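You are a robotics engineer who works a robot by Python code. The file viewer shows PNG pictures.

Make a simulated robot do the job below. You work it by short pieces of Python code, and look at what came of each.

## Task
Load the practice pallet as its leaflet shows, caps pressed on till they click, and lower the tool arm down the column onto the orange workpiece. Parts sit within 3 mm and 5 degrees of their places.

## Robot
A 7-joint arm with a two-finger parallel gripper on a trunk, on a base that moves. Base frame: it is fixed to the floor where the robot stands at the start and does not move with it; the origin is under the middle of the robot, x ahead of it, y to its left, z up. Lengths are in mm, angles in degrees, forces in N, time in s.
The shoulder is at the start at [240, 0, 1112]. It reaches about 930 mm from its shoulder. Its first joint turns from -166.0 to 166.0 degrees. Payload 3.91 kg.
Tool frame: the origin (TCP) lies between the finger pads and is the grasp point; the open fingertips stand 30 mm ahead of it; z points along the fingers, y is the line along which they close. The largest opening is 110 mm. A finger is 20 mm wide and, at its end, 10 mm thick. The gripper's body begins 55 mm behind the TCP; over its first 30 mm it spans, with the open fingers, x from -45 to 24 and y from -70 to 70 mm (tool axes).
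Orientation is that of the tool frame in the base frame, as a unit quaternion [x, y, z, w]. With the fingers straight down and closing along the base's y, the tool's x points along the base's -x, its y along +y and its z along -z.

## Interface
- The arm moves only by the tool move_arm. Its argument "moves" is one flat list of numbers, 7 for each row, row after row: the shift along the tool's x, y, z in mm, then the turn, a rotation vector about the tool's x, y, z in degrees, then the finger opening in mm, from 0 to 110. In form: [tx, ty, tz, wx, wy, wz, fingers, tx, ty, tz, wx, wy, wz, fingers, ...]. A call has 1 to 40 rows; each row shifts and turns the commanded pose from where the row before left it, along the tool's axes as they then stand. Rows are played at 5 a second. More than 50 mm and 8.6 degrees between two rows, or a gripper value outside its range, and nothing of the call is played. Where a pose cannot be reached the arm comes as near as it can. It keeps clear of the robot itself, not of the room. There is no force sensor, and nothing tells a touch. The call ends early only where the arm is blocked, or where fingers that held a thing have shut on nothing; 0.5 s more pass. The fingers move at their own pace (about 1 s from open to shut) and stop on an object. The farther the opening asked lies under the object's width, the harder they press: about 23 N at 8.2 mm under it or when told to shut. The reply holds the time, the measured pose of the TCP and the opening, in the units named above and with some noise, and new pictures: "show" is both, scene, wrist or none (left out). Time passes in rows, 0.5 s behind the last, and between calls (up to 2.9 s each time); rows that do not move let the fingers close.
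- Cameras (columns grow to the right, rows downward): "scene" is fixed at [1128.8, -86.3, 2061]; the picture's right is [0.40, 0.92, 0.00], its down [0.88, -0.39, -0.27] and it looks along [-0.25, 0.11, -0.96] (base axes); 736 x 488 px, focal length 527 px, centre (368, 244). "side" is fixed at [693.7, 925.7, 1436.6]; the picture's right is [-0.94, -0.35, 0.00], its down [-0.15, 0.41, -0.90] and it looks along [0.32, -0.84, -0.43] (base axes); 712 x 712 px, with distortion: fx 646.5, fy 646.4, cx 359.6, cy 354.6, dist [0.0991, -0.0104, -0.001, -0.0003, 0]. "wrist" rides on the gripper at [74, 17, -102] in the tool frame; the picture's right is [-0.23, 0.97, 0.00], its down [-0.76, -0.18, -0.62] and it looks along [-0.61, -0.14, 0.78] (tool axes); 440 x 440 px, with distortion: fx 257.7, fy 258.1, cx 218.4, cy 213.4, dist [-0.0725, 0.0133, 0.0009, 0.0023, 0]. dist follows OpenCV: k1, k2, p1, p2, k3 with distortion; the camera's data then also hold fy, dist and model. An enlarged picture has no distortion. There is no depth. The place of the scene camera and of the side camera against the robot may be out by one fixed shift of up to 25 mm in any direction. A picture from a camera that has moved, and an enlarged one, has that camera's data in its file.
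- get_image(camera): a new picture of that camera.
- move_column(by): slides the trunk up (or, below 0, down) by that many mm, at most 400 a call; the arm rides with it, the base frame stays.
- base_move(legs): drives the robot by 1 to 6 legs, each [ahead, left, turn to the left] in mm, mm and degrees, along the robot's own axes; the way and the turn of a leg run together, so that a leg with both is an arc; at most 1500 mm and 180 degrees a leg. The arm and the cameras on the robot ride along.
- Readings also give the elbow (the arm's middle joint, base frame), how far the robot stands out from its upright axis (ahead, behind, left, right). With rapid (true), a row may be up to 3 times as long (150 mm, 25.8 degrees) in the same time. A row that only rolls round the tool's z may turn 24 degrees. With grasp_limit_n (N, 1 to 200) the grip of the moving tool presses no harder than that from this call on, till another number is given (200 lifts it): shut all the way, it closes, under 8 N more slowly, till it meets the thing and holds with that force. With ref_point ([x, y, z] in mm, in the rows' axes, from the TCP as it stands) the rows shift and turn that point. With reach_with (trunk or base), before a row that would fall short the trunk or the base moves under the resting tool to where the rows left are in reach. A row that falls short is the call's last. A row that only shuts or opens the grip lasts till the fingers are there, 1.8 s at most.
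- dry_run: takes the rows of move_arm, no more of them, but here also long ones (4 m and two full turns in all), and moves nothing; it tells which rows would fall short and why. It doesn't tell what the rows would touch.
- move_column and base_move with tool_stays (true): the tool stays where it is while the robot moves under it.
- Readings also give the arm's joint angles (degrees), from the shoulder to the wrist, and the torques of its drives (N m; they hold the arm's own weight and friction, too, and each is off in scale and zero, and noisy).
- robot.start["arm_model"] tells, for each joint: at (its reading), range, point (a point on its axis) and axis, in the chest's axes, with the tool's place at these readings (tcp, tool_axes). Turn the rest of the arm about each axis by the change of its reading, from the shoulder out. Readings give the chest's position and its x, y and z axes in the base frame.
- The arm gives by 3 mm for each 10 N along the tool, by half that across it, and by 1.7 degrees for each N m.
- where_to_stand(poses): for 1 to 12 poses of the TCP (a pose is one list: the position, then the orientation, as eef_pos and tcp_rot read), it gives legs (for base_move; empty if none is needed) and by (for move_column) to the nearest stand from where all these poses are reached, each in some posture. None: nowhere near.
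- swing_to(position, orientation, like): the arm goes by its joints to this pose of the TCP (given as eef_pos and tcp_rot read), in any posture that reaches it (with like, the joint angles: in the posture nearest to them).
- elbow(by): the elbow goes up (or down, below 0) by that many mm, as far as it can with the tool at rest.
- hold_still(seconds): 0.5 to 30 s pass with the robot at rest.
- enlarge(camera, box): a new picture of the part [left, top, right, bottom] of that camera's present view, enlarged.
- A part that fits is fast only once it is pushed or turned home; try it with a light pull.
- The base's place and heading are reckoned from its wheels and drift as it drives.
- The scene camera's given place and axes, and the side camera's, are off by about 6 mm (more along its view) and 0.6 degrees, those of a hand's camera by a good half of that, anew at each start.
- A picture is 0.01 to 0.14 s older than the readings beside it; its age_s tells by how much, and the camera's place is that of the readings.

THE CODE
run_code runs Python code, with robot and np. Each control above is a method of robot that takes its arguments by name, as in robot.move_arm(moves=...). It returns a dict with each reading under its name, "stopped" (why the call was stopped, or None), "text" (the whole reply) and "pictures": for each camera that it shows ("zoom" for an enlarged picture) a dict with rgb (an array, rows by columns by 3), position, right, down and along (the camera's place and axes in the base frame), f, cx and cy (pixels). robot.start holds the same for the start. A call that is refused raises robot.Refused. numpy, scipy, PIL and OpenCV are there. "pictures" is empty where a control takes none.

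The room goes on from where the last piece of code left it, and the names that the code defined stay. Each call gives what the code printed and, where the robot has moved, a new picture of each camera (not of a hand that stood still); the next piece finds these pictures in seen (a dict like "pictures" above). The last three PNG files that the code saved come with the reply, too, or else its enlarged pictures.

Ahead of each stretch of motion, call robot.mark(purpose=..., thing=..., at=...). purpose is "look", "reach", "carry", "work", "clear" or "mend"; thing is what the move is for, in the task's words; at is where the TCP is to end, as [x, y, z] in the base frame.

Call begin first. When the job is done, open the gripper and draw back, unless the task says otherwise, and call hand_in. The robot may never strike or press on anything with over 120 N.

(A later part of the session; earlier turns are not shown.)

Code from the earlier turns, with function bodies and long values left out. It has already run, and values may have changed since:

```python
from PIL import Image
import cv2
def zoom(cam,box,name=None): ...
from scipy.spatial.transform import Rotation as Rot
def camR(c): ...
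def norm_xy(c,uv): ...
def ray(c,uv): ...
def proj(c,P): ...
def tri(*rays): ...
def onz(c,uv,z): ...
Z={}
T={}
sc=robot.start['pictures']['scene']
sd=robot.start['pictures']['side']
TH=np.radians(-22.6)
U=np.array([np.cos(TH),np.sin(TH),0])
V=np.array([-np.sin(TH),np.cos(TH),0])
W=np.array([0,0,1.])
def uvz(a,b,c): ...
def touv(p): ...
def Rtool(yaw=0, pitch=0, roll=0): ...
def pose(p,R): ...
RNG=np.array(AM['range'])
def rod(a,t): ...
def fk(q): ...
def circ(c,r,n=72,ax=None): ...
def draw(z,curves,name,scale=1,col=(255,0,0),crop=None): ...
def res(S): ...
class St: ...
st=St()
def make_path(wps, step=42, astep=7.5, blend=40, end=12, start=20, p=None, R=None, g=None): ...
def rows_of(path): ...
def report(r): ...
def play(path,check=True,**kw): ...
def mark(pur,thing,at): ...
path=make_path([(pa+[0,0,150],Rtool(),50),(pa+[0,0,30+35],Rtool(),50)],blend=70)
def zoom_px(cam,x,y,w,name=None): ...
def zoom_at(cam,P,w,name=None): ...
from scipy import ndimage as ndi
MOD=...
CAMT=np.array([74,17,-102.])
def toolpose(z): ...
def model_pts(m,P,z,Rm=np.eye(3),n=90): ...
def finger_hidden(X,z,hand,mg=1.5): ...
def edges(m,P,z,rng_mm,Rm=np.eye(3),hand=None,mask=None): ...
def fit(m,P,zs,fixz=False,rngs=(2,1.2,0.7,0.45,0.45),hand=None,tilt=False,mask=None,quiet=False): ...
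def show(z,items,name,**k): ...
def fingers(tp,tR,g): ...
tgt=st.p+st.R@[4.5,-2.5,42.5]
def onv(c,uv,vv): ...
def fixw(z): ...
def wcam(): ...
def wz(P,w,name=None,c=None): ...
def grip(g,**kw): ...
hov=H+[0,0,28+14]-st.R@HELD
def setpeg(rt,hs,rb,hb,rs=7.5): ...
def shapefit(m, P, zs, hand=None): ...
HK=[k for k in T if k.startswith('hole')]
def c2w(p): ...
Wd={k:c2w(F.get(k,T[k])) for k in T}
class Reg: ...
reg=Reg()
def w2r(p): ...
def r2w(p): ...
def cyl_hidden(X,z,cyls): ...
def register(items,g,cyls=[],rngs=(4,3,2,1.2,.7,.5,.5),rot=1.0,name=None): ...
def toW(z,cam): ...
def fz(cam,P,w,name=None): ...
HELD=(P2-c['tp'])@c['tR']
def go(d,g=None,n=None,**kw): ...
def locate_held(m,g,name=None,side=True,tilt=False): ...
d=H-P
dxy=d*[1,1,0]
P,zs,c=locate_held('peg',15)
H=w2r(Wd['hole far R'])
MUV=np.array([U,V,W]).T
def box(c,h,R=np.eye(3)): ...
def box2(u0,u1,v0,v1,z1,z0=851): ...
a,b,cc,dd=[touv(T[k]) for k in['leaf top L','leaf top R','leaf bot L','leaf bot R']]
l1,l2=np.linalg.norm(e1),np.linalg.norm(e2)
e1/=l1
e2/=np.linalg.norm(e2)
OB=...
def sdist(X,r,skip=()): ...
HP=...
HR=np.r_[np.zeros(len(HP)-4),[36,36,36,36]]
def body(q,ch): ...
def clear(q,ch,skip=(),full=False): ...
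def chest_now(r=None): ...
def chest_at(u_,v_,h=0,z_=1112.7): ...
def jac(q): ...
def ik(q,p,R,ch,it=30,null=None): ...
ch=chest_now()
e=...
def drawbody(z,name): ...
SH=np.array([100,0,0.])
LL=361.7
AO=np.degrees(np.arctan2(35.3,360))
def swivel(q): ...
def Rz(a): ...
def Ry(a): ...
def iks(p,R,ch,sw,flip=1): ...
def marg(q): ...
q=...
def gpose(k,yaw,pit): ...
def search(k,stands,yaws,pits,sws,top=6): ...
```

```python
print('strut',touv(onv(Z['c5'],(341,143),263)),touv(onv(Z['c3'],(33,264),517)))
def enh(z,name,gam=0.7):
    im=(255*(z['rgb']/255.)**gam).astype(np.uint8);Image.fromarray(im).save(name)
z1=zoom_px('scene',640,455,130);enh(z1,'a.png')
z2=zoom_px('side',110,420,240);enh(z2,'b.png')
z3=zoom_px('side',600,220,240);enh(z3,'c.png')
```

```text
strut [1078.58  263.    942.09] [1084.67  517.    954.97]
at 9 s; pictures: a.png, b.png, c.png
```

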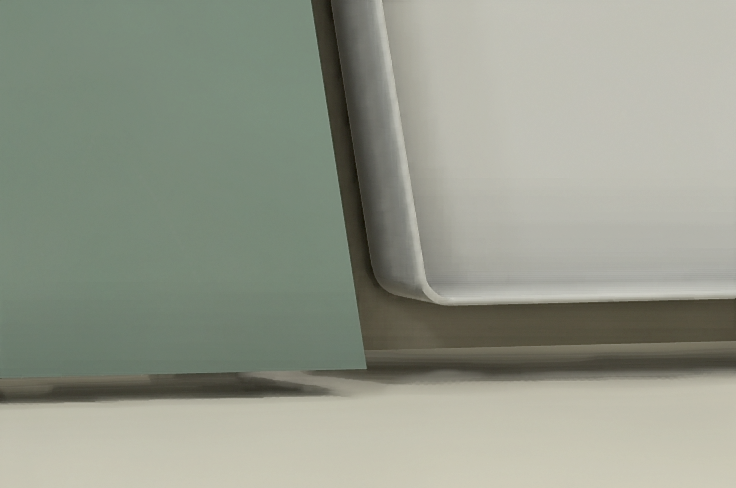

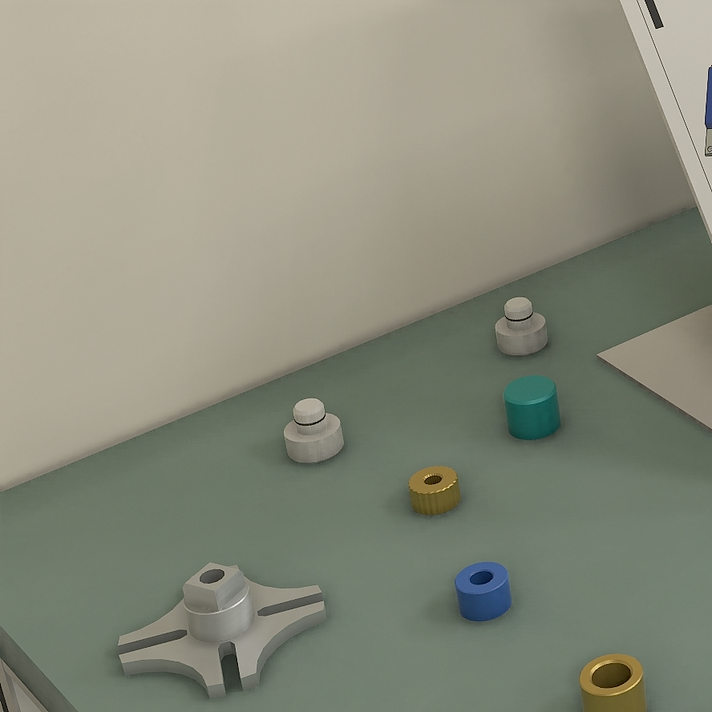

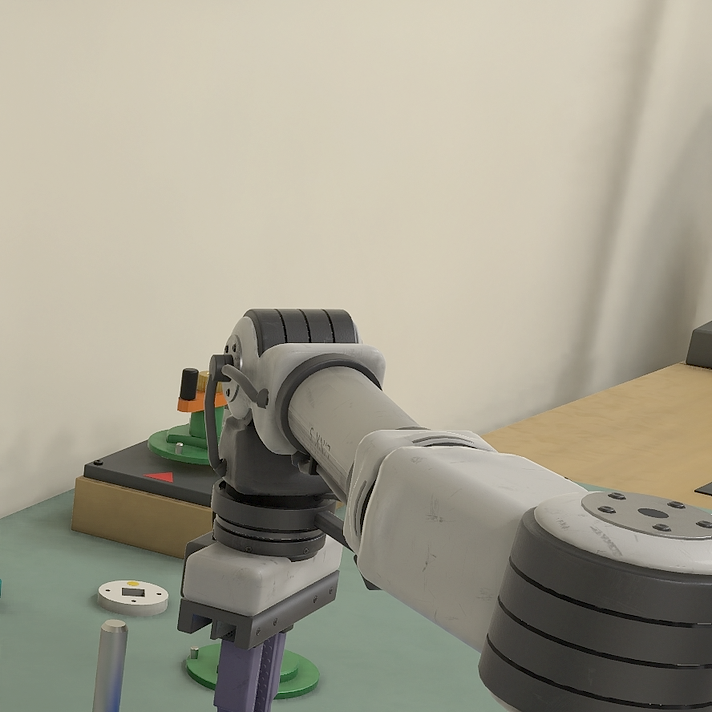

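```python
print([touv(onz(z1,uv,851)) for uv in [(0,377),(0,403),(365,369),(330,396)]])
OB['wall']=box2(1253,1400,-1500,1500,2500,0)
for nm_,v_,u_ in[('gus1',263,1107),('gus2',517,1113)]:
    a_=np.radians(18);e2=np.array([-np.sin(a_),0,np.cos(a_)]);e1=np.array([np.cos(a_),0,np.sin(a_)])
    OB[nm_]=box(np.array([u_,v_,855])+e2*105-e1*10,[10,4,105],np.array([e1,[0,1,0],e2]).T)
for u_ in (620,650):
  for sg in (1,-1):
    o=search('purple2 top',[(u_,316+sg*dv,0,1165) for dv in(0,80,160,240,320)],[0,sg*-25],[-2,0,2],[sg*a for a in(35,42,50,60,70)],top=4)
```

```text
[array([1239.33,  791.51,  851.  ]), array([1248.36,  790.36,  851.  ]), array([1239.26,  929.14,  851.  ]), array([1248.38,  914.51,  851.  ])]
purple2 top
   (14, 'leaf', 'fore') (620, 556, 0, 1165) 0 0 50 [ -8. 109. 127.  81.  62.  59. 121.]
   (14, 'leaf', 'fore') (620, 556, 0, 1165) -25 0 50 [ -8. 109. 127.  81.  62.  59. 146.]
   (13, 'wall', 'wrist') (620, 476, 0, 1165) 0 0 42 [-15. 115. 133.  88.  56.  53. 128.]
   (13, 'wall', 'wrist') (620, 476, 0, 1165) 0 0 50 [-19. 110. 126.  88.  64.  58. 125.]
purple2 top
   (14, 'leaf', 'wrist') (620, 156, 0, 1165) 25 2 -35 [  10.  118. -140.   89.  -51.   47. -155.]
   (14, 'leaf', 'wrist') (620, 76, 0, 1165) 25 2 -35 [   0.  116. -141.   82.  -48.   50. -151.]
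   (14, 'leaf', 'wrist') (620, 76, 0, 1165) 25 2 -42 [   4.  113. -134.   82.  -56.   53. -147.]
   (14, 'leaf', 'wrist') (620, 76, 0, 1165) 25 2 -50 [   7.  109. -127.   82.  -64.   58. -144.]
purple2 top
   (18, 'leaf', 'wrist') (650, 556, 0, 1165) 0 2 35 [ -3. 119. 140.  90.  52.  47. 121.]
   (18, 'leaf', 'wrist') (650, 556, 0, 1165) -25 2 35 [ -3. 119. 140.  90.  51.  46. 146.]
   (18, 'leaf', 'wrist') (650, 556, 0, 1165) -25 2 42 [ -7. 115. 133.  90.  59.  50. 143.]
   (17, 'leaf', 'wrist') (650, 556, 0, 1165) 0 2 42 [ -7. 115. 133.  90.  59.  51. 117.]
purple2 top
   (20, 'leaf', 'wrist') (650, 76, 0, 1165) 0 2 -35 [   1.  118. -140.   88.  -51.   48. -120.]
   (20, 'leaf', 'wrist') (650, 76, 0, 1165) 0 2 -42 [   5.  115. -133.   88.  -59.   52. -116.]
   (20, 'leaf', 'wrist') (650, 76, 0, 1165) 0 2 -50 [   9.  111. -126.   88.  -66.   57. -113.]
   (20, 'leaf', 'wrist') (650, 76, 0, 1165) 25 2 -35 [   1.  118. -140.   89.  -51.   47. -146.]
at 9 s; pictures: none, as the robot has not moved
```

```python
OB['wall']=box2(1251,1400,-1500,1500,2500,0)
SP=(635,560,0,1165)
for k,yaws,pits in [('pegC top',[0,15,30],[0]),('pegC top',[-15,0,130,150,165],[-15,-10,10]),('pegD top',[15,30],[0]),('pegE top',[0,45,90],[0]),('pegE top',[30,45,60,75,90],[10]),('pegE top',[30,45,60,75,90],[15]),('teal1 top',[0,30,60,90],[0]),('teal1 top',[90,110,130],[-10]),('teal1 top',[90,110,130],[-15])]:
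    o=search(k,[SP],yaws,pits,[42,55],top=3)
ch=chest_at(*SP)
for k in HK:
    for y,pt in[(0,0),(60,12),(100,-12)]:
        R=Rtool(y,pt);q=iks(w2r(Wd[k])+[0,0,9]-30*R[:,2],R,ch,42);print(k,y,pt,q.round(),round(marg(q)),clear(q,ch))
for y,pt in[(38,10),(38,15),(38,20)]:
    for zz in(1112.7,1165):
        q=iks(*gpose('pegB top',y,pt),(np.array([140,0,zz]),np.eye(3)),88);print(y,pt,q,marg(q))
```

```text
pegC top
   (20, 'leaf', 'wrist') (635, 560, 0, 1165) 0 0 55 [-49. 111. 120.  98.  71.  59. 141.]
   (20, 'leaf', 'wrist') (635, 560, 0, 1165) 15 0 55 [-49. 111. 120.  98.  71.  59. 126.]
   (20, 'leaf', 'wrist') (635, 560, 0, 1165) 30 0 55 [-49. 111. 120.  98.  71.  59. 111.]
pegC top
   (24, 'wall', 'hand') (635, 560, 0, 1165) 130 -15 42 [-51. 119. 131. 105.  55.  34.  24.]
   (23, 'leaf', 'wrist') (635, 560, 0, 1165) 130 -15 55 [-57. 111. 120. 105.  69.  43.  16.]
   (19, 'wall', 'hand') (635, 560, 0, 1165) 130 -10 42 [-48. 119. 130. 103.  57.  39.  20.]
pegD top
   (40, 'wall', 'wrist') (635, 560, 0, 1165) 15 0 42 [-55. 117. 132.  93.  58.  52. 149.]
   (38, 'wall', 'wrist') (635, 560, 0, 1165) 15 0 55 [-61. 110. 120.  93.  69.  60. 143.]
   (37, 'wall', 'hand') (635, 560, 0, 1165) 30 0 42 [-55. 117. 132.  93.  58.  52. 134.]
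pegE top
   (-25, 'leaf', 'wrist') (635, 560, 0, 1165) 0 0 42 [ 19. 110. 135.  71.  51.  59. 110.]
   (-25, 'leaf', 'wrist') (635, 560, 0, 1165) 45 0 42 [ 19. 110. 135.  71.  51.  59.  65.]
   (-25, 'leaf', 'wrist') (635, 560, 0, 1165) 90 0 42 [ 19. 110. 135.  71.  51.  59.  20.]
pegE top
   (-14, 'leaf', 'wrist') (635, 560, 0, 1165) 90 10 42 [ 25. 107. 136.  61.  53.  72.  20.]
   (-16, 'leaf', 'wrist') (635, 560, 0, 1165) 75 10 42 [ 24. 108. 136.  64.  55.  70.  32.]
   (-18, 'leaf', 'wrist') (635, 560, 0, 1165) 60 10 42 [ 24. 109. 135.  67.  58.  67.  44.]
pegE top
   (-2, 'leaf', 'wrist') (635, 560, 0, 1165) 75 15 42 [ 27. 106. 136.  60.  57.  75.  32.]
   (-3, 'leaf', 'fore') (635, 560, 0, 1165) 90 15 42 [ 28. 105. 137.  55.  54.  78.  21.]
   (-5, 'leaf', 'wrist') (635, 560, 0, 1165) 60 15 42 [ 26. 108. 136.  65.  61.  71.  42.]
teal1 top
   (8, 'leaf', 'wrist') (635, 560, 0, 1165) 0 0 55 [-62. 113. 119. 113.  77.  56. 139.]
   (8, 'leaf', 'wrist') (635, 560, 0, 1165) 30 0 55 [-62. 113. 119. 113.  77.  56. 109.]
   (8, 'leaf', 'wrist') (635, 560, 0, 1165) 60 0 55 [-62. 113. 119. 113.  77.  56.  79.]
teal1 top
   (48, 'leaf', 'wrist') (635, 560, 0, 1165) 90 -10 55 [-65. 112. 119. 110.  66.  51.  61.]
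   (36, 'leaf', 'hand') (635, 560, 0, 1165) 110 -10 55 [-67. 112. 119. 113.  70.  48.  38.]
   (24, 'leaf', 'hand') (635, 560, 0, 1165) 130 -10 55 [-68. 113. 119. 116.  76.  46.  13.]
teal1 top
   (64, 'leaf', 'hand') (635, 560, 0, 1165) 90 -15 42 [-60. 120. 130. 109.  46.  41.  77.]
   (64, 'leaf', 'hand') (635, 560, 0, 1165) 90 -15 55 [-67. 111. 120. 109.  60.  49.  68.]
   (44, 'leaf', 'hand') (635, 560, 0, 1165) 110 -15 55 [-69. 112. 120. 113.  66.  44.  44.]
hole far R 0 0 [ 34. 125. 125. 106.  58.  52.  63.] -1 (28, 'column', 'hand')
hole far R 60 12 [ 42. 122. 128.  98.  56.  66.   3.] 2 (50, 'column', 'hand')
hole far R 100 -12 [ 29. 127. 123. 116.  74.  41. -52.] -3 (0, 'column', 'hand')
hole far M 0 0 [ 26. 128. 122. 118.  62.  49.  58.] -4 (12, 'column', 'hand')
hole far M 60 12 [ 35. 126. 124. 111.  59.  63.  -2.] -2 (15, 'column', 'hand')
hole far M 100 -12 [ 21. 130. 120. 127.  81.  39. -58.] -6 (6, 'column', 'hand')
hole far L 0 0 [ 18. 131. 118. 128.  67.  47.  54.] -7 (28, 'column', 'hand')
hole far L 60 12 [ 27. 129. 121. 122.  63.  60.  -7.] -5 (1, 'column', 'hand')
hole far L 100 -12 [ 12. 132. 116. 137.  88.  38. -63.] -8 (53, 'column', 'hand')
hole near R 0 0 [ 40. 126. 125. 108.  59.  52.  54.] -2 (61, 'pallet', 'hand')
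hole near R 60 12 [ 48. 123. 127. 100.  55.  66.  -4.] 1 (55, 'pallet', 'hand')
hole near R 100 -12 [ 36. 128. 122. 118.  77.  42. -62.] -4 (50, 'column', 'hand')
hole near M 0 0 [ 33. 129. 121. 120.  63.  49.  48.] -5 (61, 'pallet', 'hand')
hole near M 60 12 [ 41. 126. 124. 112.  58.  62. -10.] -2 (53, 'column', 'hand')
hole near M 100 -12 [ 28. 130. 119. 129.  84.  41. -70.] -6 (42, 'column', 'hand')
hole near L 0 0 [ 25. 131. 117. 131.  68.  46.  43.] -7 (61, 'pallet', 'hand')
hole near L 60 12 [ 34. 129. 120. 124.  61.  59. -15.] -5 (53, 'column', 'hand')
hole near L 100 -12 [ 21. 132. 115. 140.  91.  40. -77.] -8 (55, 'pallet', 'hand')
38 10 [-36.26  89.74  92.24  41.66  92.1   78.98 158.82] 13.179245936214727
38 10 [-35.42  85.69  93.69  39.86  93.46  74.94 159.39] 12.609972708191748
38 15 [-41.33  89.64  92.4   51.79  95.53  74.44 153.11] 18.892337660299944
38 15 [-40.65  85.63  94.26  50.28  97.37  70.43 153.27] 18.731206810648757
38 20 [-45.29  89.37  92.66  59.72  99.62  70.17 148.11] 23.88510271478296
38 20 [-44.66  85.39  94.86  58.25 101.91  66.19 147.94] 24.06325228382434
at 9 s; pictures: none, as the robot has not moved
```

```python
SM=(430,30,22.6,1112.7)
for pt in (10,15,20): o=search('pegE top',[SM],[20,40,60,80],[pt],[88],top=2)
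o=search('pegB top',[SM],[45,60,75],[0],[88],top=3)
ch=chest_at(*SM)
for k in ['hole far M','hole far L','hole near L']:
    for y,pt in[(0,0),(0,15),(30,15),(60,15),(90,15)]:
        R=Rtool(y,pt);q=iks(w2r(Wd[k])+[0,0,9]-30*R[:,2],R,ch,88)
        print(k,y,pt,None if q is None else (q.round(),round(marg(q)),clear(q,ch)))
```

```text
pegE top
   (17, 'leaf', 'wrist') (430, 30, 22.6, 1112.7) 60 10 88 [-16.  90.  92.  65.  99.  87.  93.]
   (17, 'leaf', 'wrist') (430, 30, 22.6, 1112.7) 80 10 88 [-13.  90.  92.  61.  99.  91.  75.]
pegE top
   (32, 'leaf', 'wrist') (430, 30, 22.6, 1112.7) 80 15 88 [-13.  90.  93.  63. 103.  92.  72.]
   (30, 'leaf', 'wrist') (430, 30, 22.6, 1112.7) 60 15 88 [-17.  90.  93.  69. 104.  88.  89.]
pegE top
   (47, 'leaf', 'wrist') (430, 30, 22.6, 1112.7) 80 20 88 [-12.  89.  93.  64. 108.  94.  70.]
   (43, 'leaf', 'hand') (430, 30, 22.6, 1112.7) 60 20 88 [-17.  89.  93.  73. 110.  88.  86.]
pegB top
   (70, 'filter', 'hand') (430, 30, 22.6, 1112.7) 75 0 88 [-65.  90.  92.  68.  89.  88. 125.]
   (60, 'filter', 'hand') (430, 30, 22.6, 1112.7) 60 0 88 [-65.  90.  92.  68.  89.  88. 140.]
   (50, 'filter', 'hand') (430, 30, 22.6, 1112.7) 45 0 88 [-65.  90.  92.  68.  89.  88. 155.]
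hole far M 0 0 (array([-63.,  94.,  85., 133.,  84.,  91., 133.]), 14, (12, 'column', 'hand'))
hole far M 0 15 (array([-72.,  94.,  85., 143.,  95.,  80., 131.]), 4, (37, 'column', 'hand'))
hole far M 30 15 (array([-66.,  94.,  85., 143.,  99.,  88.,  95.]), 4, (30, 'column', 'hand'))
hole far M 60 15 (array([-60.,  94.,  86., 141.,  98.,  97.,  62.]), 6, (19, 'column', 'hand'))
hole far M 90 15 (array([-55.,  94.,  86., 135.,  93., 103.,  33.]), 12, (6, 'column', 'hand'))
hole far L 0 0 (array([-70.,  94.,  86., 128.,  84.,  91., 144.]), 19, (28, 'column', 'hand'))
hole far L 0 15 (array([-80.,  94.,  86., 138.,  93.,  78., 143.]), 9, (47, 'column', 'hand'))
hole far L 30 15 (array([-75.,  94.,  86., 139.,  99.,  85., 107.]), 8, (17, 'column', 'hand'))
hole far L 60 15 (array([-69.,  94.,  86., 137.,  99.,  94.,  74.]), 10, (2, 'column', 'hand'))
hole far L 90 15 (array([-63.,  94.,  86., 133.,  95., 101.,  44.]), 14, (5, 'column', 'hand'))
hole near L 0 0 (array([-79.,  94.,  85., 138.,  83.,  90., 144.]), 9, (61, 'pallet', 'hand'))
hole near L 0 15 (array([-91.,  94.,  85., 146.,  92.,  77., 146.]), 1, (55, 'pallet', 'hand'))
hole near L 30 15 None
hole near L 60 15 (array([-78.,  94.,  85., 147.,  98.,  94.,  74.]), 0, (52, 'pallet', 'hand'))
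hole near L 90 15 (array([-72.,  94.,  85., 143.,  94., 101.,  43.]), 4, (42, 'column', 'hand'))
at 9 s; pictures: none, as the robot has not moved
```

```python
def sync(r):
    st.last=r;c=wcam();st.p=(c['tp']+np.array(r['eef_pos'])-[0.5,0,1.0])/2
    Rm=Rot.from_matrix(np.array([c['tR'],Rot.from_quat(r['tcp_rot']).as_matrix()])).mean()
    a=(Rm*Rot.from_matrix(st.R).inv()).as_rotvec();st.R=Rot.from_rotvec([0,0,a[2]]).as_matrix()@st.R
    report(r);print('  base',touv([*r['robot x, y, heading'][:2],0]),r['robot x, y, heading'][2],r['stands out'],'swivel',swivel(r['joint angles']))
    if r['stopped']: print(r['text']);raise Exception('stopped')
mark('clear','peg (workpiece)',st.p+[0,0,52])
grip(36)
sync(robot.move_column(by=52))
mark('reach','peg (workpiece)',gpose('pegE top',55,16)[0])
sync(robot.base_move(legs=[[139,-157,0]]))
zs=fz('side',w2r(Wd['hole far R']),60,'a.png')
```

```text
t 9.9 stopped None tcp uv [760.8   84.89 943.5 ] err [-0.49 -2.37  0.14] [0.22 0.04 0.11] open 35.6
  q [-23.9, 94.1, 88.6, 94.4, 85.8, 91.1, 131.9] elbow [ 493.57  329.26 1142.6 ] chest [ 129.42   53.66 1112.7 ] tq [0.53, 17.6, -9.32, -0.43, 0.06, 0.01, 0.06]
t 11.2 stopped None tcp uv [761.91  86.11 995.4 ] err [-0.09 -0.08  1.01] [0.2  0.16 0.05] open 35.6
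  q [-24.0, 93.6, 88.0, 94.4, 86.3, 91.7, 131.9] elbow [ 496.15  329.04 1190.2 ] chest [ 128.57   54.39 1163.8 ] tq [0.1, 18.06, -9.45, -1.12, -0.08, 0.15, 0.02]
  base [3.28 0.18 0.  ] 0.1 [784.0, 340.0, 340.0, 340.0] swivel 88.71393775063858
t 13.4 stopped None tcp uv [946.62  -0.34 996.  ] err [-0.24 -0.4   1.32] [ 0.11  0.02 -0.02] open 35.6
  q [-24.0, 93.6, 88.0, 94.4, 86.3, 91.8, 131.9] elbow [ 676.36  241.68 1187.7 ] chest [ 314.66  -34.86 1165.1 ] tq [0.16, 17.33, -9.4, -0.58, 0.0, 0.01, -0.02]
  base [185.72 -89.93   0.  ] 0.3 [784.0, 340.0, 340.0, 340.0] swivel 88.71393775063858
at 13 s; pictures: scene, wrist, side, a.png
```

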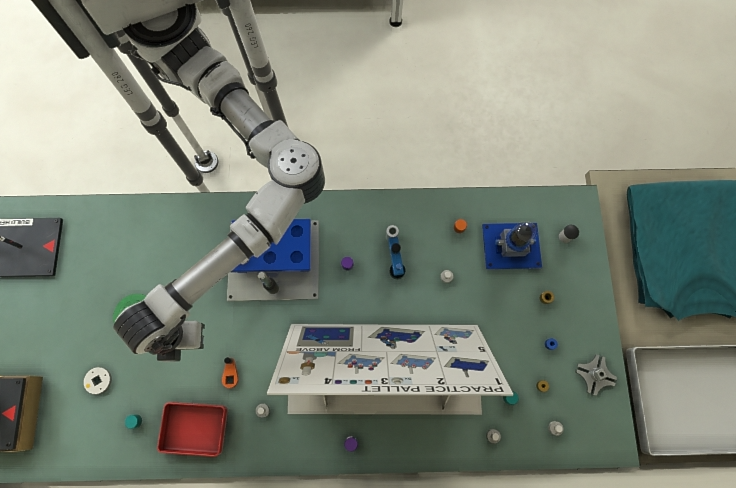

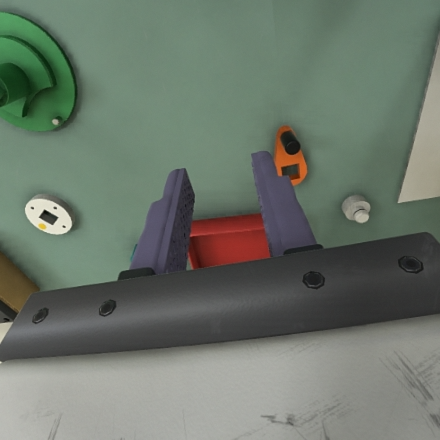

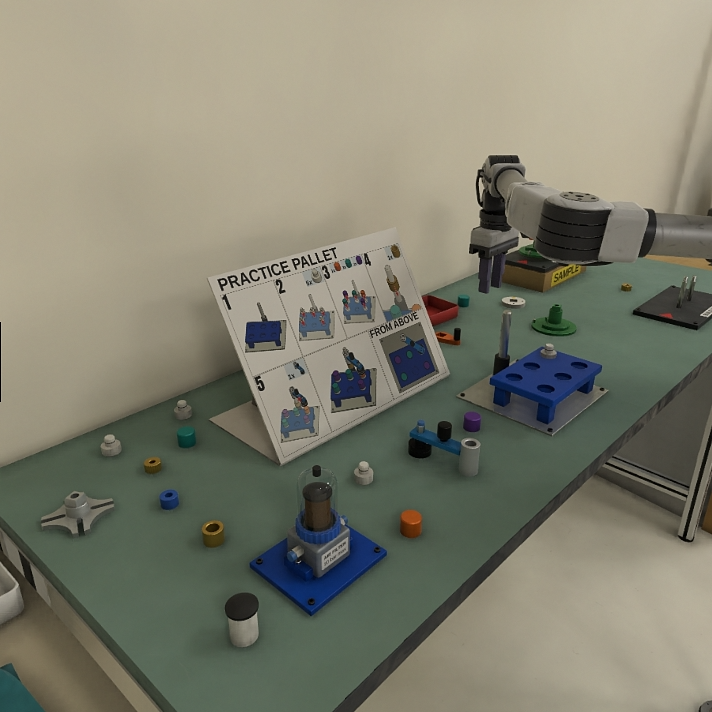

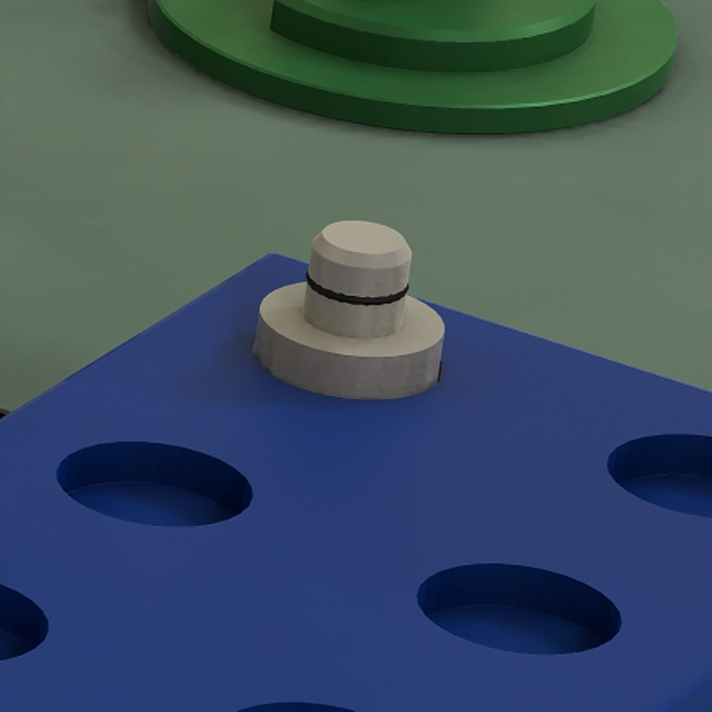

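```python
def coarse(items,z,rad=14,hand=None,stp=0.7):
    im=np.sqrt(z['rgb'].astype(float)*255);mm=((items[0][1]-z['position'])@z['along'])/z['f'];sg=max(1,0.5/mm)
    gx=ndi.gaussian_filter(im,(sg,sg,0),order=(0,1,0));gy=ndi.gaussian_filter(im,(sg,sg,0),order=(1,0,0))
    X=[];Tn=[]
    for m,P in items: a,b=model_pts(m,P,z,n=48);X.append(a+P);Tn.append(b)
    X=np.vstack(X);Tn=np.vstack(Tn)
    if hand: k=~finger_hidden(X,z,hand);X=X[k];Tn=Tn[k]
    a=proj(z,X);b=proj(z,X+.1*Tn)-a;nn=np.c_[-b[:,1],b[:,0]];nn/=np.linalg.norm(nn,axis=1)[:,None];best=(0,None);H_,W_=im.shape[:2]
    for dx in np.arange(-rad,rad,stp):
        for dy in np.arange(-rad,rad,stp):
            a=np.round(proj(z,X+[dx,dy,0])).astype(int);ok=(a[:,0]>=0)&(a[:,0]<W_)&(a[:,1]>=0)&(a[:,1]<H_);a=a[ok]
            s=np.sqrt(np.linalg.norm(gx[a[:,1],a[:,0]]*nn[ok,:1]+gy[a[:,1],a[:,0]]*nn[ok,1:],axis=1)).sum()
            if s>best[0]: best=(s,np.array([dx,dy,0]))
    return best[1]
def find(m,k,name=None,rad=12,fixz=False,update=True):
    c=wcam();P0=w2r(Wd[k]);dist=(P0-c['position'])@c['along'];z=wz(P0-[0,0,12],int(np.clip(258*(50+2*rad)/dist,74,200)),c=c);hand=(c['tp'],c['tR'],st.g)
    P=P0+coarse([(m,P0)],z,rad,hand);P=fit(m,P,[z],hand=hand,fixz=fixz,rngs=(1.5,1.2,.8,.6,.45,.45));print(' moved',touv(P-P0),'in tool',(P-c['tp'])@c['tR'],'tool err',touv(c['tp']-st.p))
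    if name: show(z,[(m,P)],name)
    if update: reg.t=reg.t+(P-P0)-(c['tp']-st.p)
    return P-(c['tp']-st.p)
def checkpath(path,ch=None,q=None,skip=(),verbose=False):
    ch=ch or chest_now();q=np.array(st.last['joint angles'] if q is None else q,float);sw=swivel(q);worst=[(999,),(999,)];mm=99
    for i,(p,R,g) in enumerate(path):
        qa=iks(p,R,ch,sw);q,e=ik(q,p,R,ch);mm=min(mm,marg(qa))
        ca=clear(qa,ch,skip) if qa is not None else (-999,);cb=clear(q,ch,skip)
        worst=[min(worst[0],ca+(i,)),min(worst[1],cb+(i,))]
        if verbose: print(i,touv(p).round(),None if qa is None else qa.round(),ca,round(swivel(q)),cb)
    print('rows',len(path),'clear',worst,'joint margin',round(mm),'end q',None if qa is None else qa.round(),'pinv swivel',round(swivel(q)))
P=find('peg','pegE top','a.png',fixz=True)
gp,gR=gpose('pegE top',60,17)
path=make_path([(gp-gR[:,2]*100+[0,0,-10],Rtool(55,17),40),(gp-gR[:,2]*35,gR,40)],blend=60)
checkpath(path,verbose=True);checkpath([(gp,gR,40)])
```

```text
fit peg uv [1083.98  133.05  877.67] n [214] med 0.05 
 moved [-6.1   0.32 -0.  ] in tool [-137.57  131.19  116.72] tool err [ 0.7   0.59 -0.32]
0 [953.   5. 994.] [-24.  93.  88.  94.  87.  91. 130.] (114, 'leaf', 'hand') 89 (114, 'leaf', 'hand')
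1 [963.  14. 993.] [-24.  93.  88.  92.  89.  91. 127.] (105, 'leaf', 'hand') 88 (105, 'leaf', 'hand')
2 [977.  26. 992.] [-24.  93.  89.  90.  91.  90. 122.] (92, 'leaf', 'hand') 87 (92, 'leaf', 'hand')
3 [992.  39. 990.] [-23.  93.  89.  88.  94.  90. 117.] (80, 'leaf', 'hand') 87 (80, 'leaf', 'hand')
4 [1007.   52.  989.] [-22.  93.  89.  85.  96.  90. 112.] (69, 'leaf', 'hand') 86 (69, 'leaf', 'hand')
5 [1022.   64.  987.] [-21.  93.  89.  82.  99.  90. 107.] (59, 'leaf', 'hand') 85 (59, 'leaf', 'hand')
6 [1036.   76.  984.] [-20.  92.  90.  79. 101.  89. 102.] (52, 'leaf', 'hand') 85 (52, 'leaf', 'hand')
7 [1047.   87.  980.] [-19.  92.  90.  77. 104.  89.  96.] (47, 'leaf', 'hand') 84 (47, 'leaf', 'hand')
8 [1055.   94.  974.] [-18.  91.  91.  75. 106.  89.  92.] (46, 'leaf', 'hand') 84 (46, 'leaf', 'hand')
9 [1068.  108.  957.] [-17.  90.  92.  70. 107.  88.  92.] (38, 'leaf', 'hand') 84 (38, 'leaf', 'hand')
10 [1073.  114.  941.] [-16.  89.  92.  67. 107.  87.  92.] (38, 'leaf', 'hand') 84 (38, 'leaf', 'hand')
11 [1075.  117.  931.] [-16.  88.  93.  66. 108.  86.  91.] (38, 'leaf', 'hand') 84 (38, 'leaf', 'hand')
rows 12 clear [(38, 'leaf', 'hand', 9), (38, 'leaf', 'hand', 9)] joint margin 24 end q [-16.  88.  93.  66. 108.  86.  91.] pinv swivel 84
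rows 1 clear [(39, 'leaf', 'hand', 0), (39, 'leaf', 'hand', 0)] joint margin 32 end q [-15.  85.  94.  63. 109.  83.  93.] pinv swivel 84
at 13 s; pictures: a.png
```

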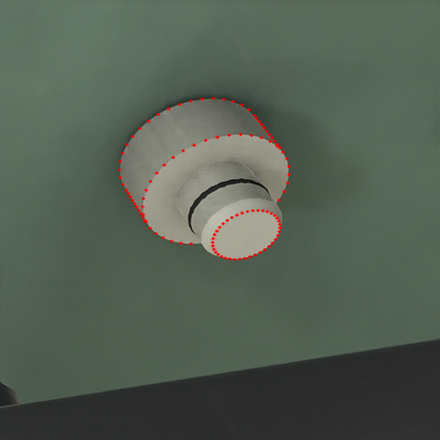

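```python
mark('reach','peg (workpiece)',gp)
play(path)
P=find('peg','pegE top','a.png',rad=7)
gp,gR=gpose('pegE top',60,17);print(st.R.T@(gp-st.p))
```

```text
t 16.1 stopped None tcp uv [1073.32  119.44  931.2 ] err [-1.19  2.18  0.13] [-0.    0.31 -0.09] open 39.0
  q [-15.7, 91.2, 97.9, 66.4, 102.7, 83.0, 90.7] elbow [ 709.78  199.38 1167.6 ] chest [ 314.83  -35.   1165.1 ] tq [-0.39, 21.77, -7.97, -0.73, 0.43, -0.07, -0.01]
 fit peg uv [1084.71  132.36  878.17] n [216] med 0.03 
 moved [ 1.42 -0.1   0.19] in tool [-1.89 -3.43 55.55] tool err [-1.6   1.22 -0.27]
[-0.49 -3.28 34.67]
at 16 s; pictures: scene, wrist, side, a.png
```

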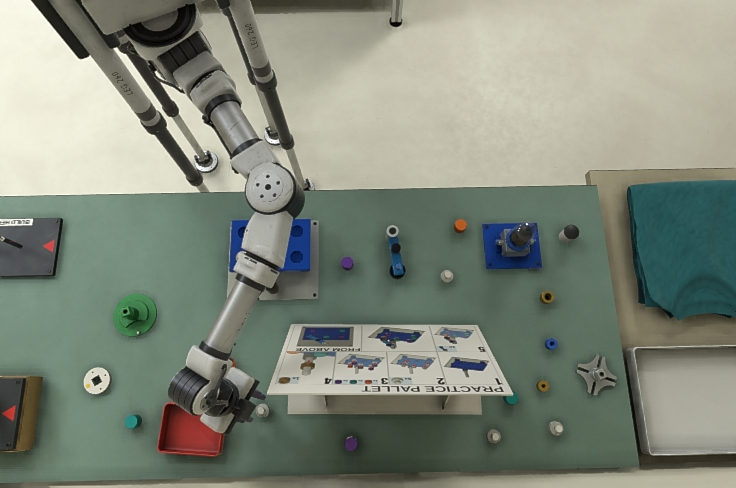

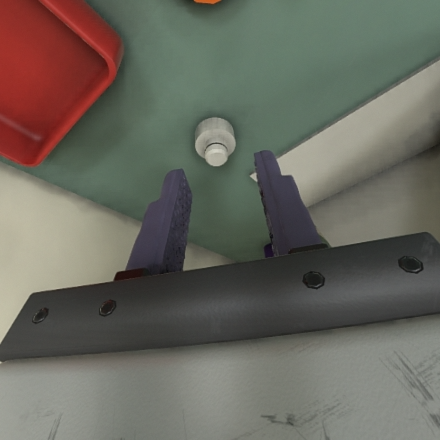

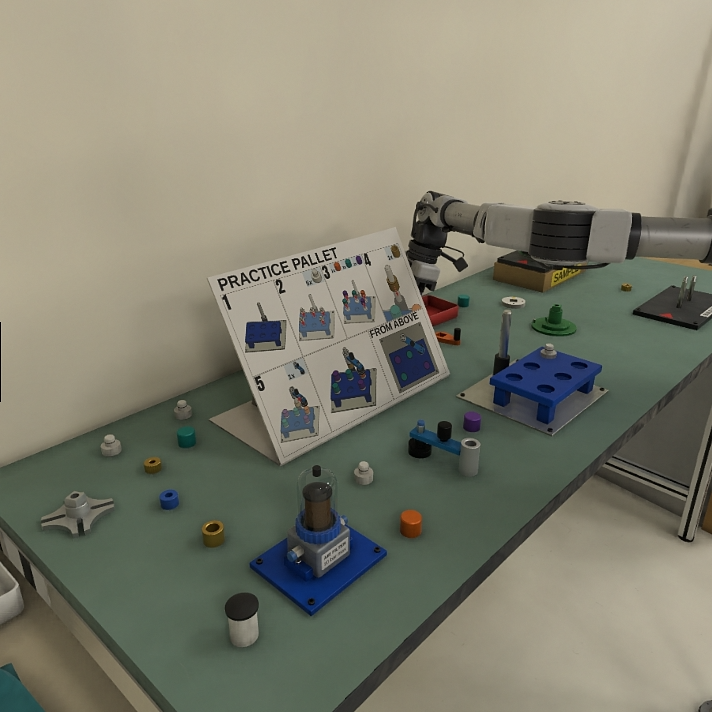

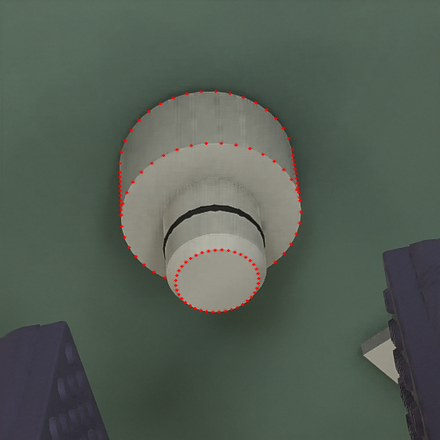

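```python
c=wcam();cp=st.p+st.R@CAMT
za=fz('side',cp+[0,0,30],130);zb=fz('scene',cp+[0,0,30]+uvz(30,30,0),150)
Z['cam_s']=za;Z['cam_c']=zb;Z['cam_pose']=(st.p.copy(),st.R.copy())
draw(za,[[cp]],'a.png');draw(zb,[[cp]],'b.png');drawbody(za,'c.png')
print(proj(za,cp),proj(zb,cp),((cp-za['position'])@za['along'])/za['f'],swivel(st.last['joint angles']))
HIST=[([-24.0, 93.6, 88.0, 94.4, 86.3, 91.8, 131.9],path,chest_now(),st.last['joint angles'])]
```

```text
[[354.39 432.77]] [[315.1  168.12]] 0.38108043490733245 82.72325302417472
at 16 s; pictures: a.png, b.png, c.png
```

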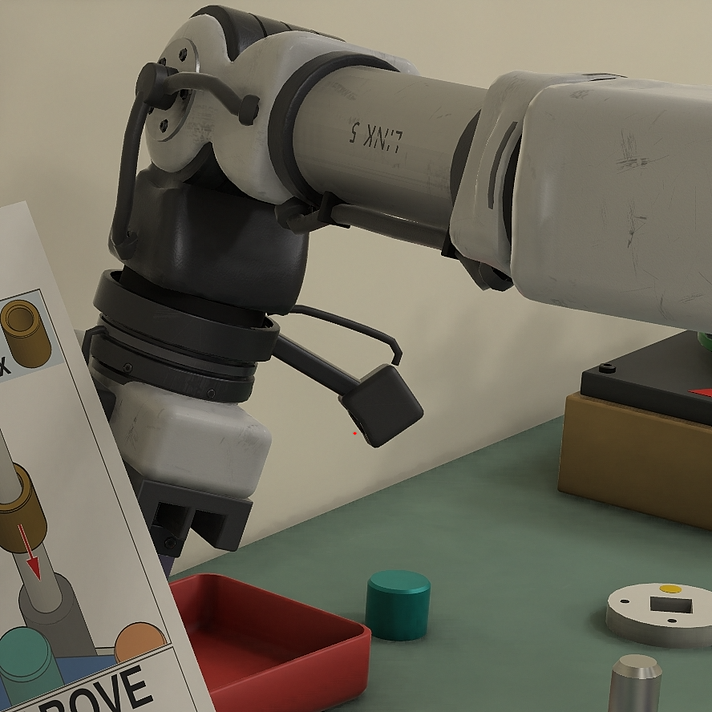

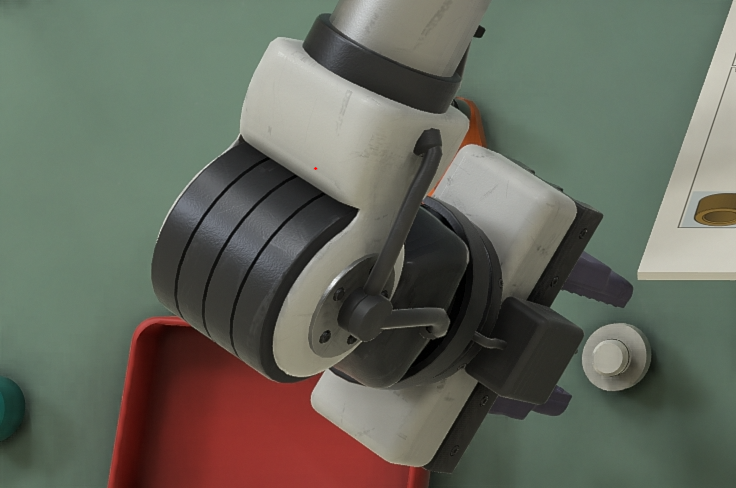

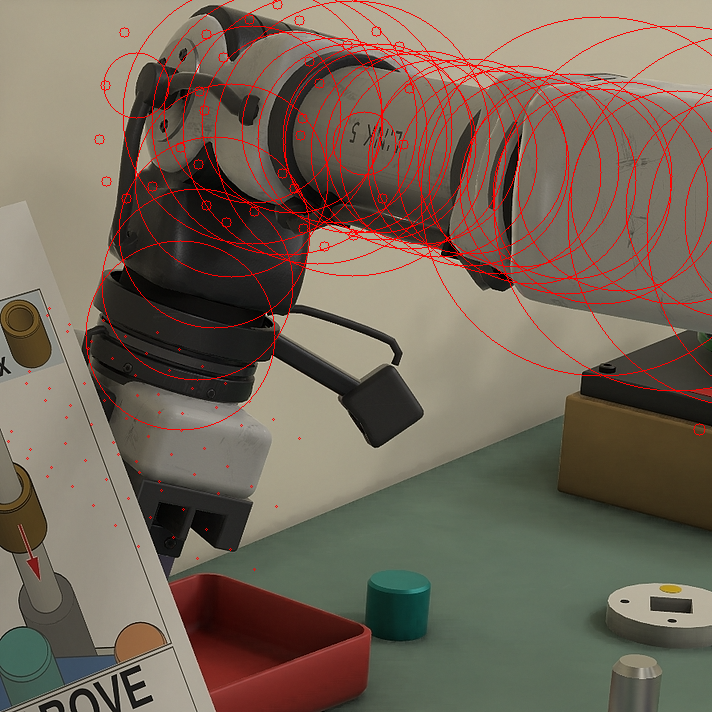

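```python
HP=np.vstack([HP,[[83,19,-114],[55,13,-122],[80,18,-138]]]);HR=np.r_[HR,20,12,7]
_body0=body
def body(q,ch):
    X,r,nm=_body0(q,ch);p,R,P,A=fk(q);dn=np.cross(A[5],A[4])
    Y=np.array([P[5]-s*A[4]+dn*o for s,o in[(70,36),(95,34),(120,32),(150,32),(180,38),(200,42)]])
    return np.vstack([X,Y@ch[1].T+ch[0]]),np.r_[r,[8]*6],nm+['cable']*6
def approach(gp,gR,g):
    d=gR.T@(gp-st.p)
    play(make_path([(gp-gR[:,2]*d[2]*0.5,gR,st.g),(gp,gR,g)],blend=10,end=9))
approach(gp,gR,32);grip(0)
HELD=(w2r(Wd['pegE top'])-st.p)@st.R
P,zs,c=locate_held('peg',15,side=False);HELD=(P-c['tp'])@c['tR'];show(zs[0],[('peg',P)],'a.png')
fit('peg',P,zs,hand=(c['tp'],c['tR'],15),tilt=True)
Rp=Rtool(15,17);hov=w2r(Wd['hole far M'])+[0,0,28+9]-Rp@HELD
path=make_path([(st.p+uvz(-12,-20,95),st.R,0),(uvz(850,40,1030),Rtool(25,17),0,80),(hov+uvz(-5,-5,55),Rp,0,40),(hov,Rp,0)],blend=60)
checkpath(path,verbose=True)
```

```text
t 17.3 stopped None tcp uv [1082.23  126.4   900.5 ] err [-0.42  1.59  2.44] [-0.02 -0.14 -0.4 ] open 31.7
  q [-14.4, 88.7, 99.5, 62.7, 104.2, 79.8, 92.0] elbow [ 714.5  190.4 1151.6] chest [ 314.64  -35.08 1165.1 ] tq [0.63, 21.97, -7.7, -1.18, 0.31, -0.19, -0.01]
t 18.0 stopped None tcp uv [1082.07  126.01  900.4 ] err [-0.59  1.2   2.34] [-0.02 -0.14 -0.4 ] open 13.7
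  q [-14.4, 88.7, 99.5, 62.8, 104.2, 79.9, 91.9] elbow [ 714.5  190.4 1151.6] chest [ 314.73  -35.04 1165.1 ] tq [0.11, 22.61, -7.86, -0.77, 0.31, 0.05, 0.01]
 fit peg uv [1085.76  132.39  877.92] n [140] med 0.03 
 held [-0.9   0.11 22.75] tool err [-0.6   0.99  1.34]
 fit peg uv [1085.79  132.36  877.92] n [137] med 0.03 ('tilt', array([0.12, 0.14, 0.  ]))
0 [1081.  122.  914.] [-14.  90.  99.  63. 103.  81.  92.] (37, 'leaf', 'hand') 83 (37, 'leaf', 'hand')
1 [1077.  116.  940.] [-15.  92.  98.  65. 102.  83.  91.] (36, 'leaf', 'hand') 83 (36, 'leaf', 'hand')
2 [1064.  107.  973.] [-17.  95.  96.  70. 101.  86.  89.] (37, 'leaf', 'hand') 82 (37, 'leaf', 'hand')
3 [1035.   95.  997.] [-21.  97.  94.  80. 100.  87.  89.] (52, 'leaf', 'hand') 82 (52, 'leaf', 'hand')
4 [ 998.   83. 1005.] [-26.  98.  93.  91.  99.  87.  89.] (72, 'leaf', 'hand') 82 (72, 'leaf', 'hand')
5 [ 960.   72. 1012.] [-31.  99.  91. 101.  99.  87.  90.] (91, 'column', 'hand') 82 (91, 'column', 'hand')
6 [ 922.   61. 1018.] [-35. 100.  89. 110.  98.  87.  91.] (81, 'column', 'hand') 82 (81, 'column', 'hand')
7 [ 882.   55. 1023.] [-40. 100.  87. 119.  97.  86.  93.] (82, 'column', 'hand') 82 (82, 'column', 'hand')
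8 [ 843.   61. 1026.] [-46. 100.  86. 126.  96.  85.  97.] (84, 'column', 'hand') 83 (84, 'column', 'hand')
9 [ 808.   80. 1026.] [-54. 100.  84. 133.  95.  83. 101.] (89, 'column', 'hand') 83 (89, 'column', 'hand')
10 [ 779.  107. 1023.] [-62. 100.  84. 137.  95.  81. 108.] (91, 'column', 'hand') 84 (91, 'column', 'hand')
11 [ 757.  129. 1014.] [-68. 100.  85. 140.  95.  79. 114.] (89, 'column', 'hand') 85 (89, 'column', 'hand')
12 [750. 139. 992.] [-71.  98.  88. 140.  99.  77. 116.] (75, 'column', 'hand') 86 (75, 'column', 'hand')
13 [750. 141. 975.] [-70.  97.  92. 140. 102.  76. 115.] (59, 'column', 'hand') 86 (59, 'column', 'hand')
14 [751. 142. 965.] [-70.  97.  93. 140. 104.  75. 115.] (50, 'column', 'hand') 86 (50, 'column', 'hand')
rows 15 clear [(36, 'leaf', 'hand', 1), (36, 'leaf', 'hand', 1)] joint margin 7 end q [-70.  97.  93. 140. 104.  75. 115.] pinv swivel 86
at 18 s; pictures: scene, wrist, side, a.png
```

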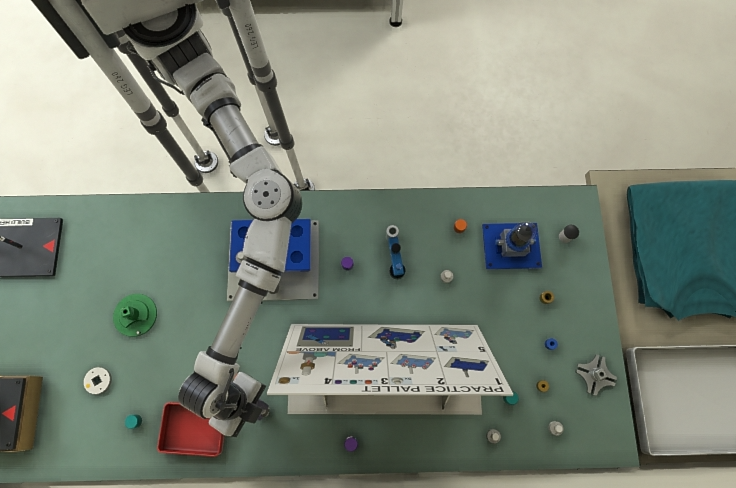

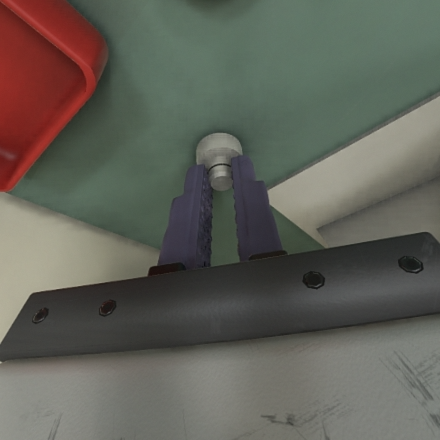

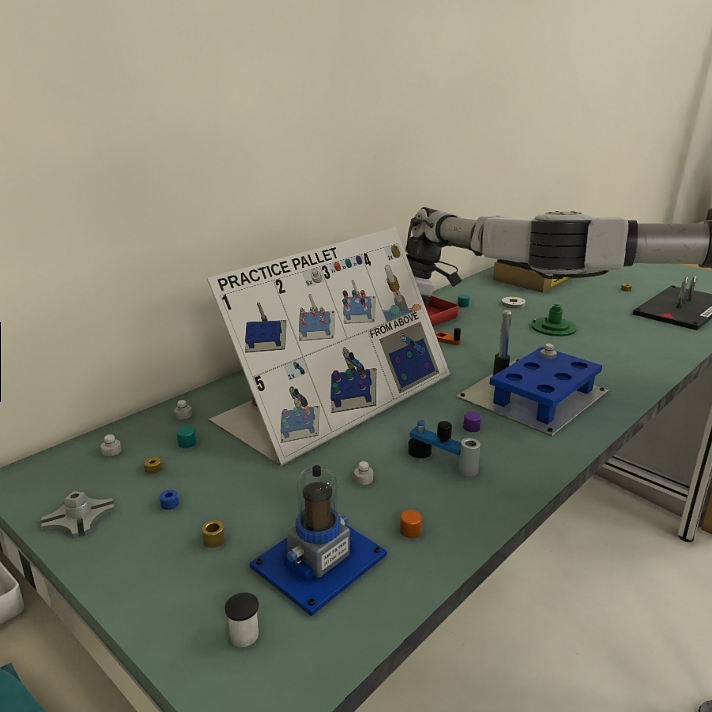

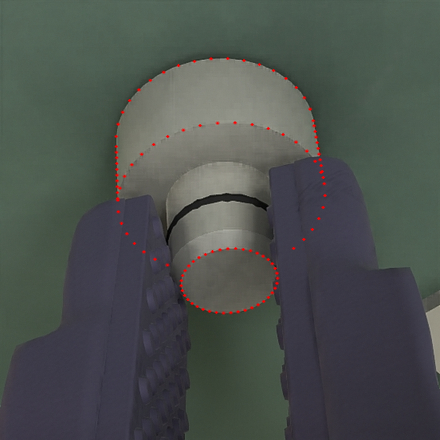

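```python
_body1=body
def body(q,ch):
    X,r,nm=_body1(q,ch);p,R,P,A=fk(q);Y=p+np.array([[0,y,z_] for y in(-28,0,28) for z_ in(-30,-5,20)]+[[0,0,38]])@R.T
    return np.vstack([X,Y@ch[1].T+ch[0]]),np.r_[r,[13]*9,16],nm+['finger']*10
def clear(q,ch,skip=(),full=False):
    X,r,nm=body(q,ch);D=sdist(X,r,skip)
    for k in('pallet','table'):
        if k in D: D[k][-10:]=999
    L=sorted([(round(float(d.min())),k,nm[d.argmin()]) for k,d in D.items()]);return L[:3] if full else L[0]
MOD['pegin']=dict(prof=MOD['peg']['prof'],circ=MOD['peg']['circ'][:2],lines=[(-14,-20,14)])
FILL={'hole far R':'pegin'}
def pallet_items(): return [('hole',Wd[k]) if k not in FILL else (FILL[k],Wd[k]+[0,0,21 if FILL[k]=='pegin' else 31]) for k in HK]
def reg_pallet(g,rad=8,heldh=28,name=None):
    c=wcam();its=pallet_items()
    if rad:
        z=fixw(zoom_px('wrist',220,150,330));d=coarse([(m,w2r(P)) for m,P in its],z,rad,(c['tp'],c['tR'],g));reg.t=reg.t+d;print(' coarse',touv(d))
    return register(its,g,cyls=[(c['tp']+c['tR']@HELD,15.5,heldh)] if heldh else [],rngs=(2.5,1.8,1.2,.7,.5,.5),name=name)
def peg_off(k,rad=0,side=True):
    reg_pallet(15,rad,name='a.png');P,zs,c=locate_held('peg',15,side=side,tilt=True);H=w2r(Wd[k]);d=H-P;print('d',touv(d))
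    for z,nm in zip(zs,['b.png','c.png']): show(z,[('peg',P),('hole',H)],nm)
    reg.t=reg.t-(c['tp']-st.p)
    return d
def run(path,minc=10,skip=()):
    q=st.last['joint angles'];ch=chest_now();r=play(path);HIST.append((q,path,ch,r['joint angles']));print('  swivel',swivel(r['joint angles']))
checkpath(path)
mark('carry','peg (workpiece)',hov-[0,0,16])
run(path)
d=peg_off('hole far M',8)
```

```text
rows 15 clear [(18, 'column', 'finger', 9), (18, 'column', 'finger', 9)] joint margin 7 end q [-70.  97.  93. 140. 104.  75. 115.] pinv swivel 86
t 21.4 stopped None tcp uv [750.59 140.65 965.7 ] err [-0.64 -1.61  0.94] [ 0.   -0.06 -0.05] open 13.7
  q [-70.4, 92.5, 91.5, 140.6, 104.8, 79.4, 116.0] elbow [ 422.98  365.08 1177.8 ] chest [ 314.83  -35.   1165.  ] tq [0.2, 11.81, -8.06, -0.67, 0.28, -0.23, -0.01]
  swivel 87.14126563789172
 coarse [-1.61  1.28  0.  ]
 reg t [-20.46   7.72  -2.07] rot [-0.45 -0.16  0.16] n [174, 44, 90, 90, 90, 90] med 0.04
 fit peg uv [756.5  141.84 943.6 ] n [141, 110] med 0.04 ('tilt', array([ 0.1, -0.1,  0. ]))
 held [-0.58  0.14 22.12] tool err [-1.45 -2.36 -0.17]
d [  0.78   4.4  -38.06]
at 21 s; pictures: scene, wrist, side, a.png, b.png, c.png
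```

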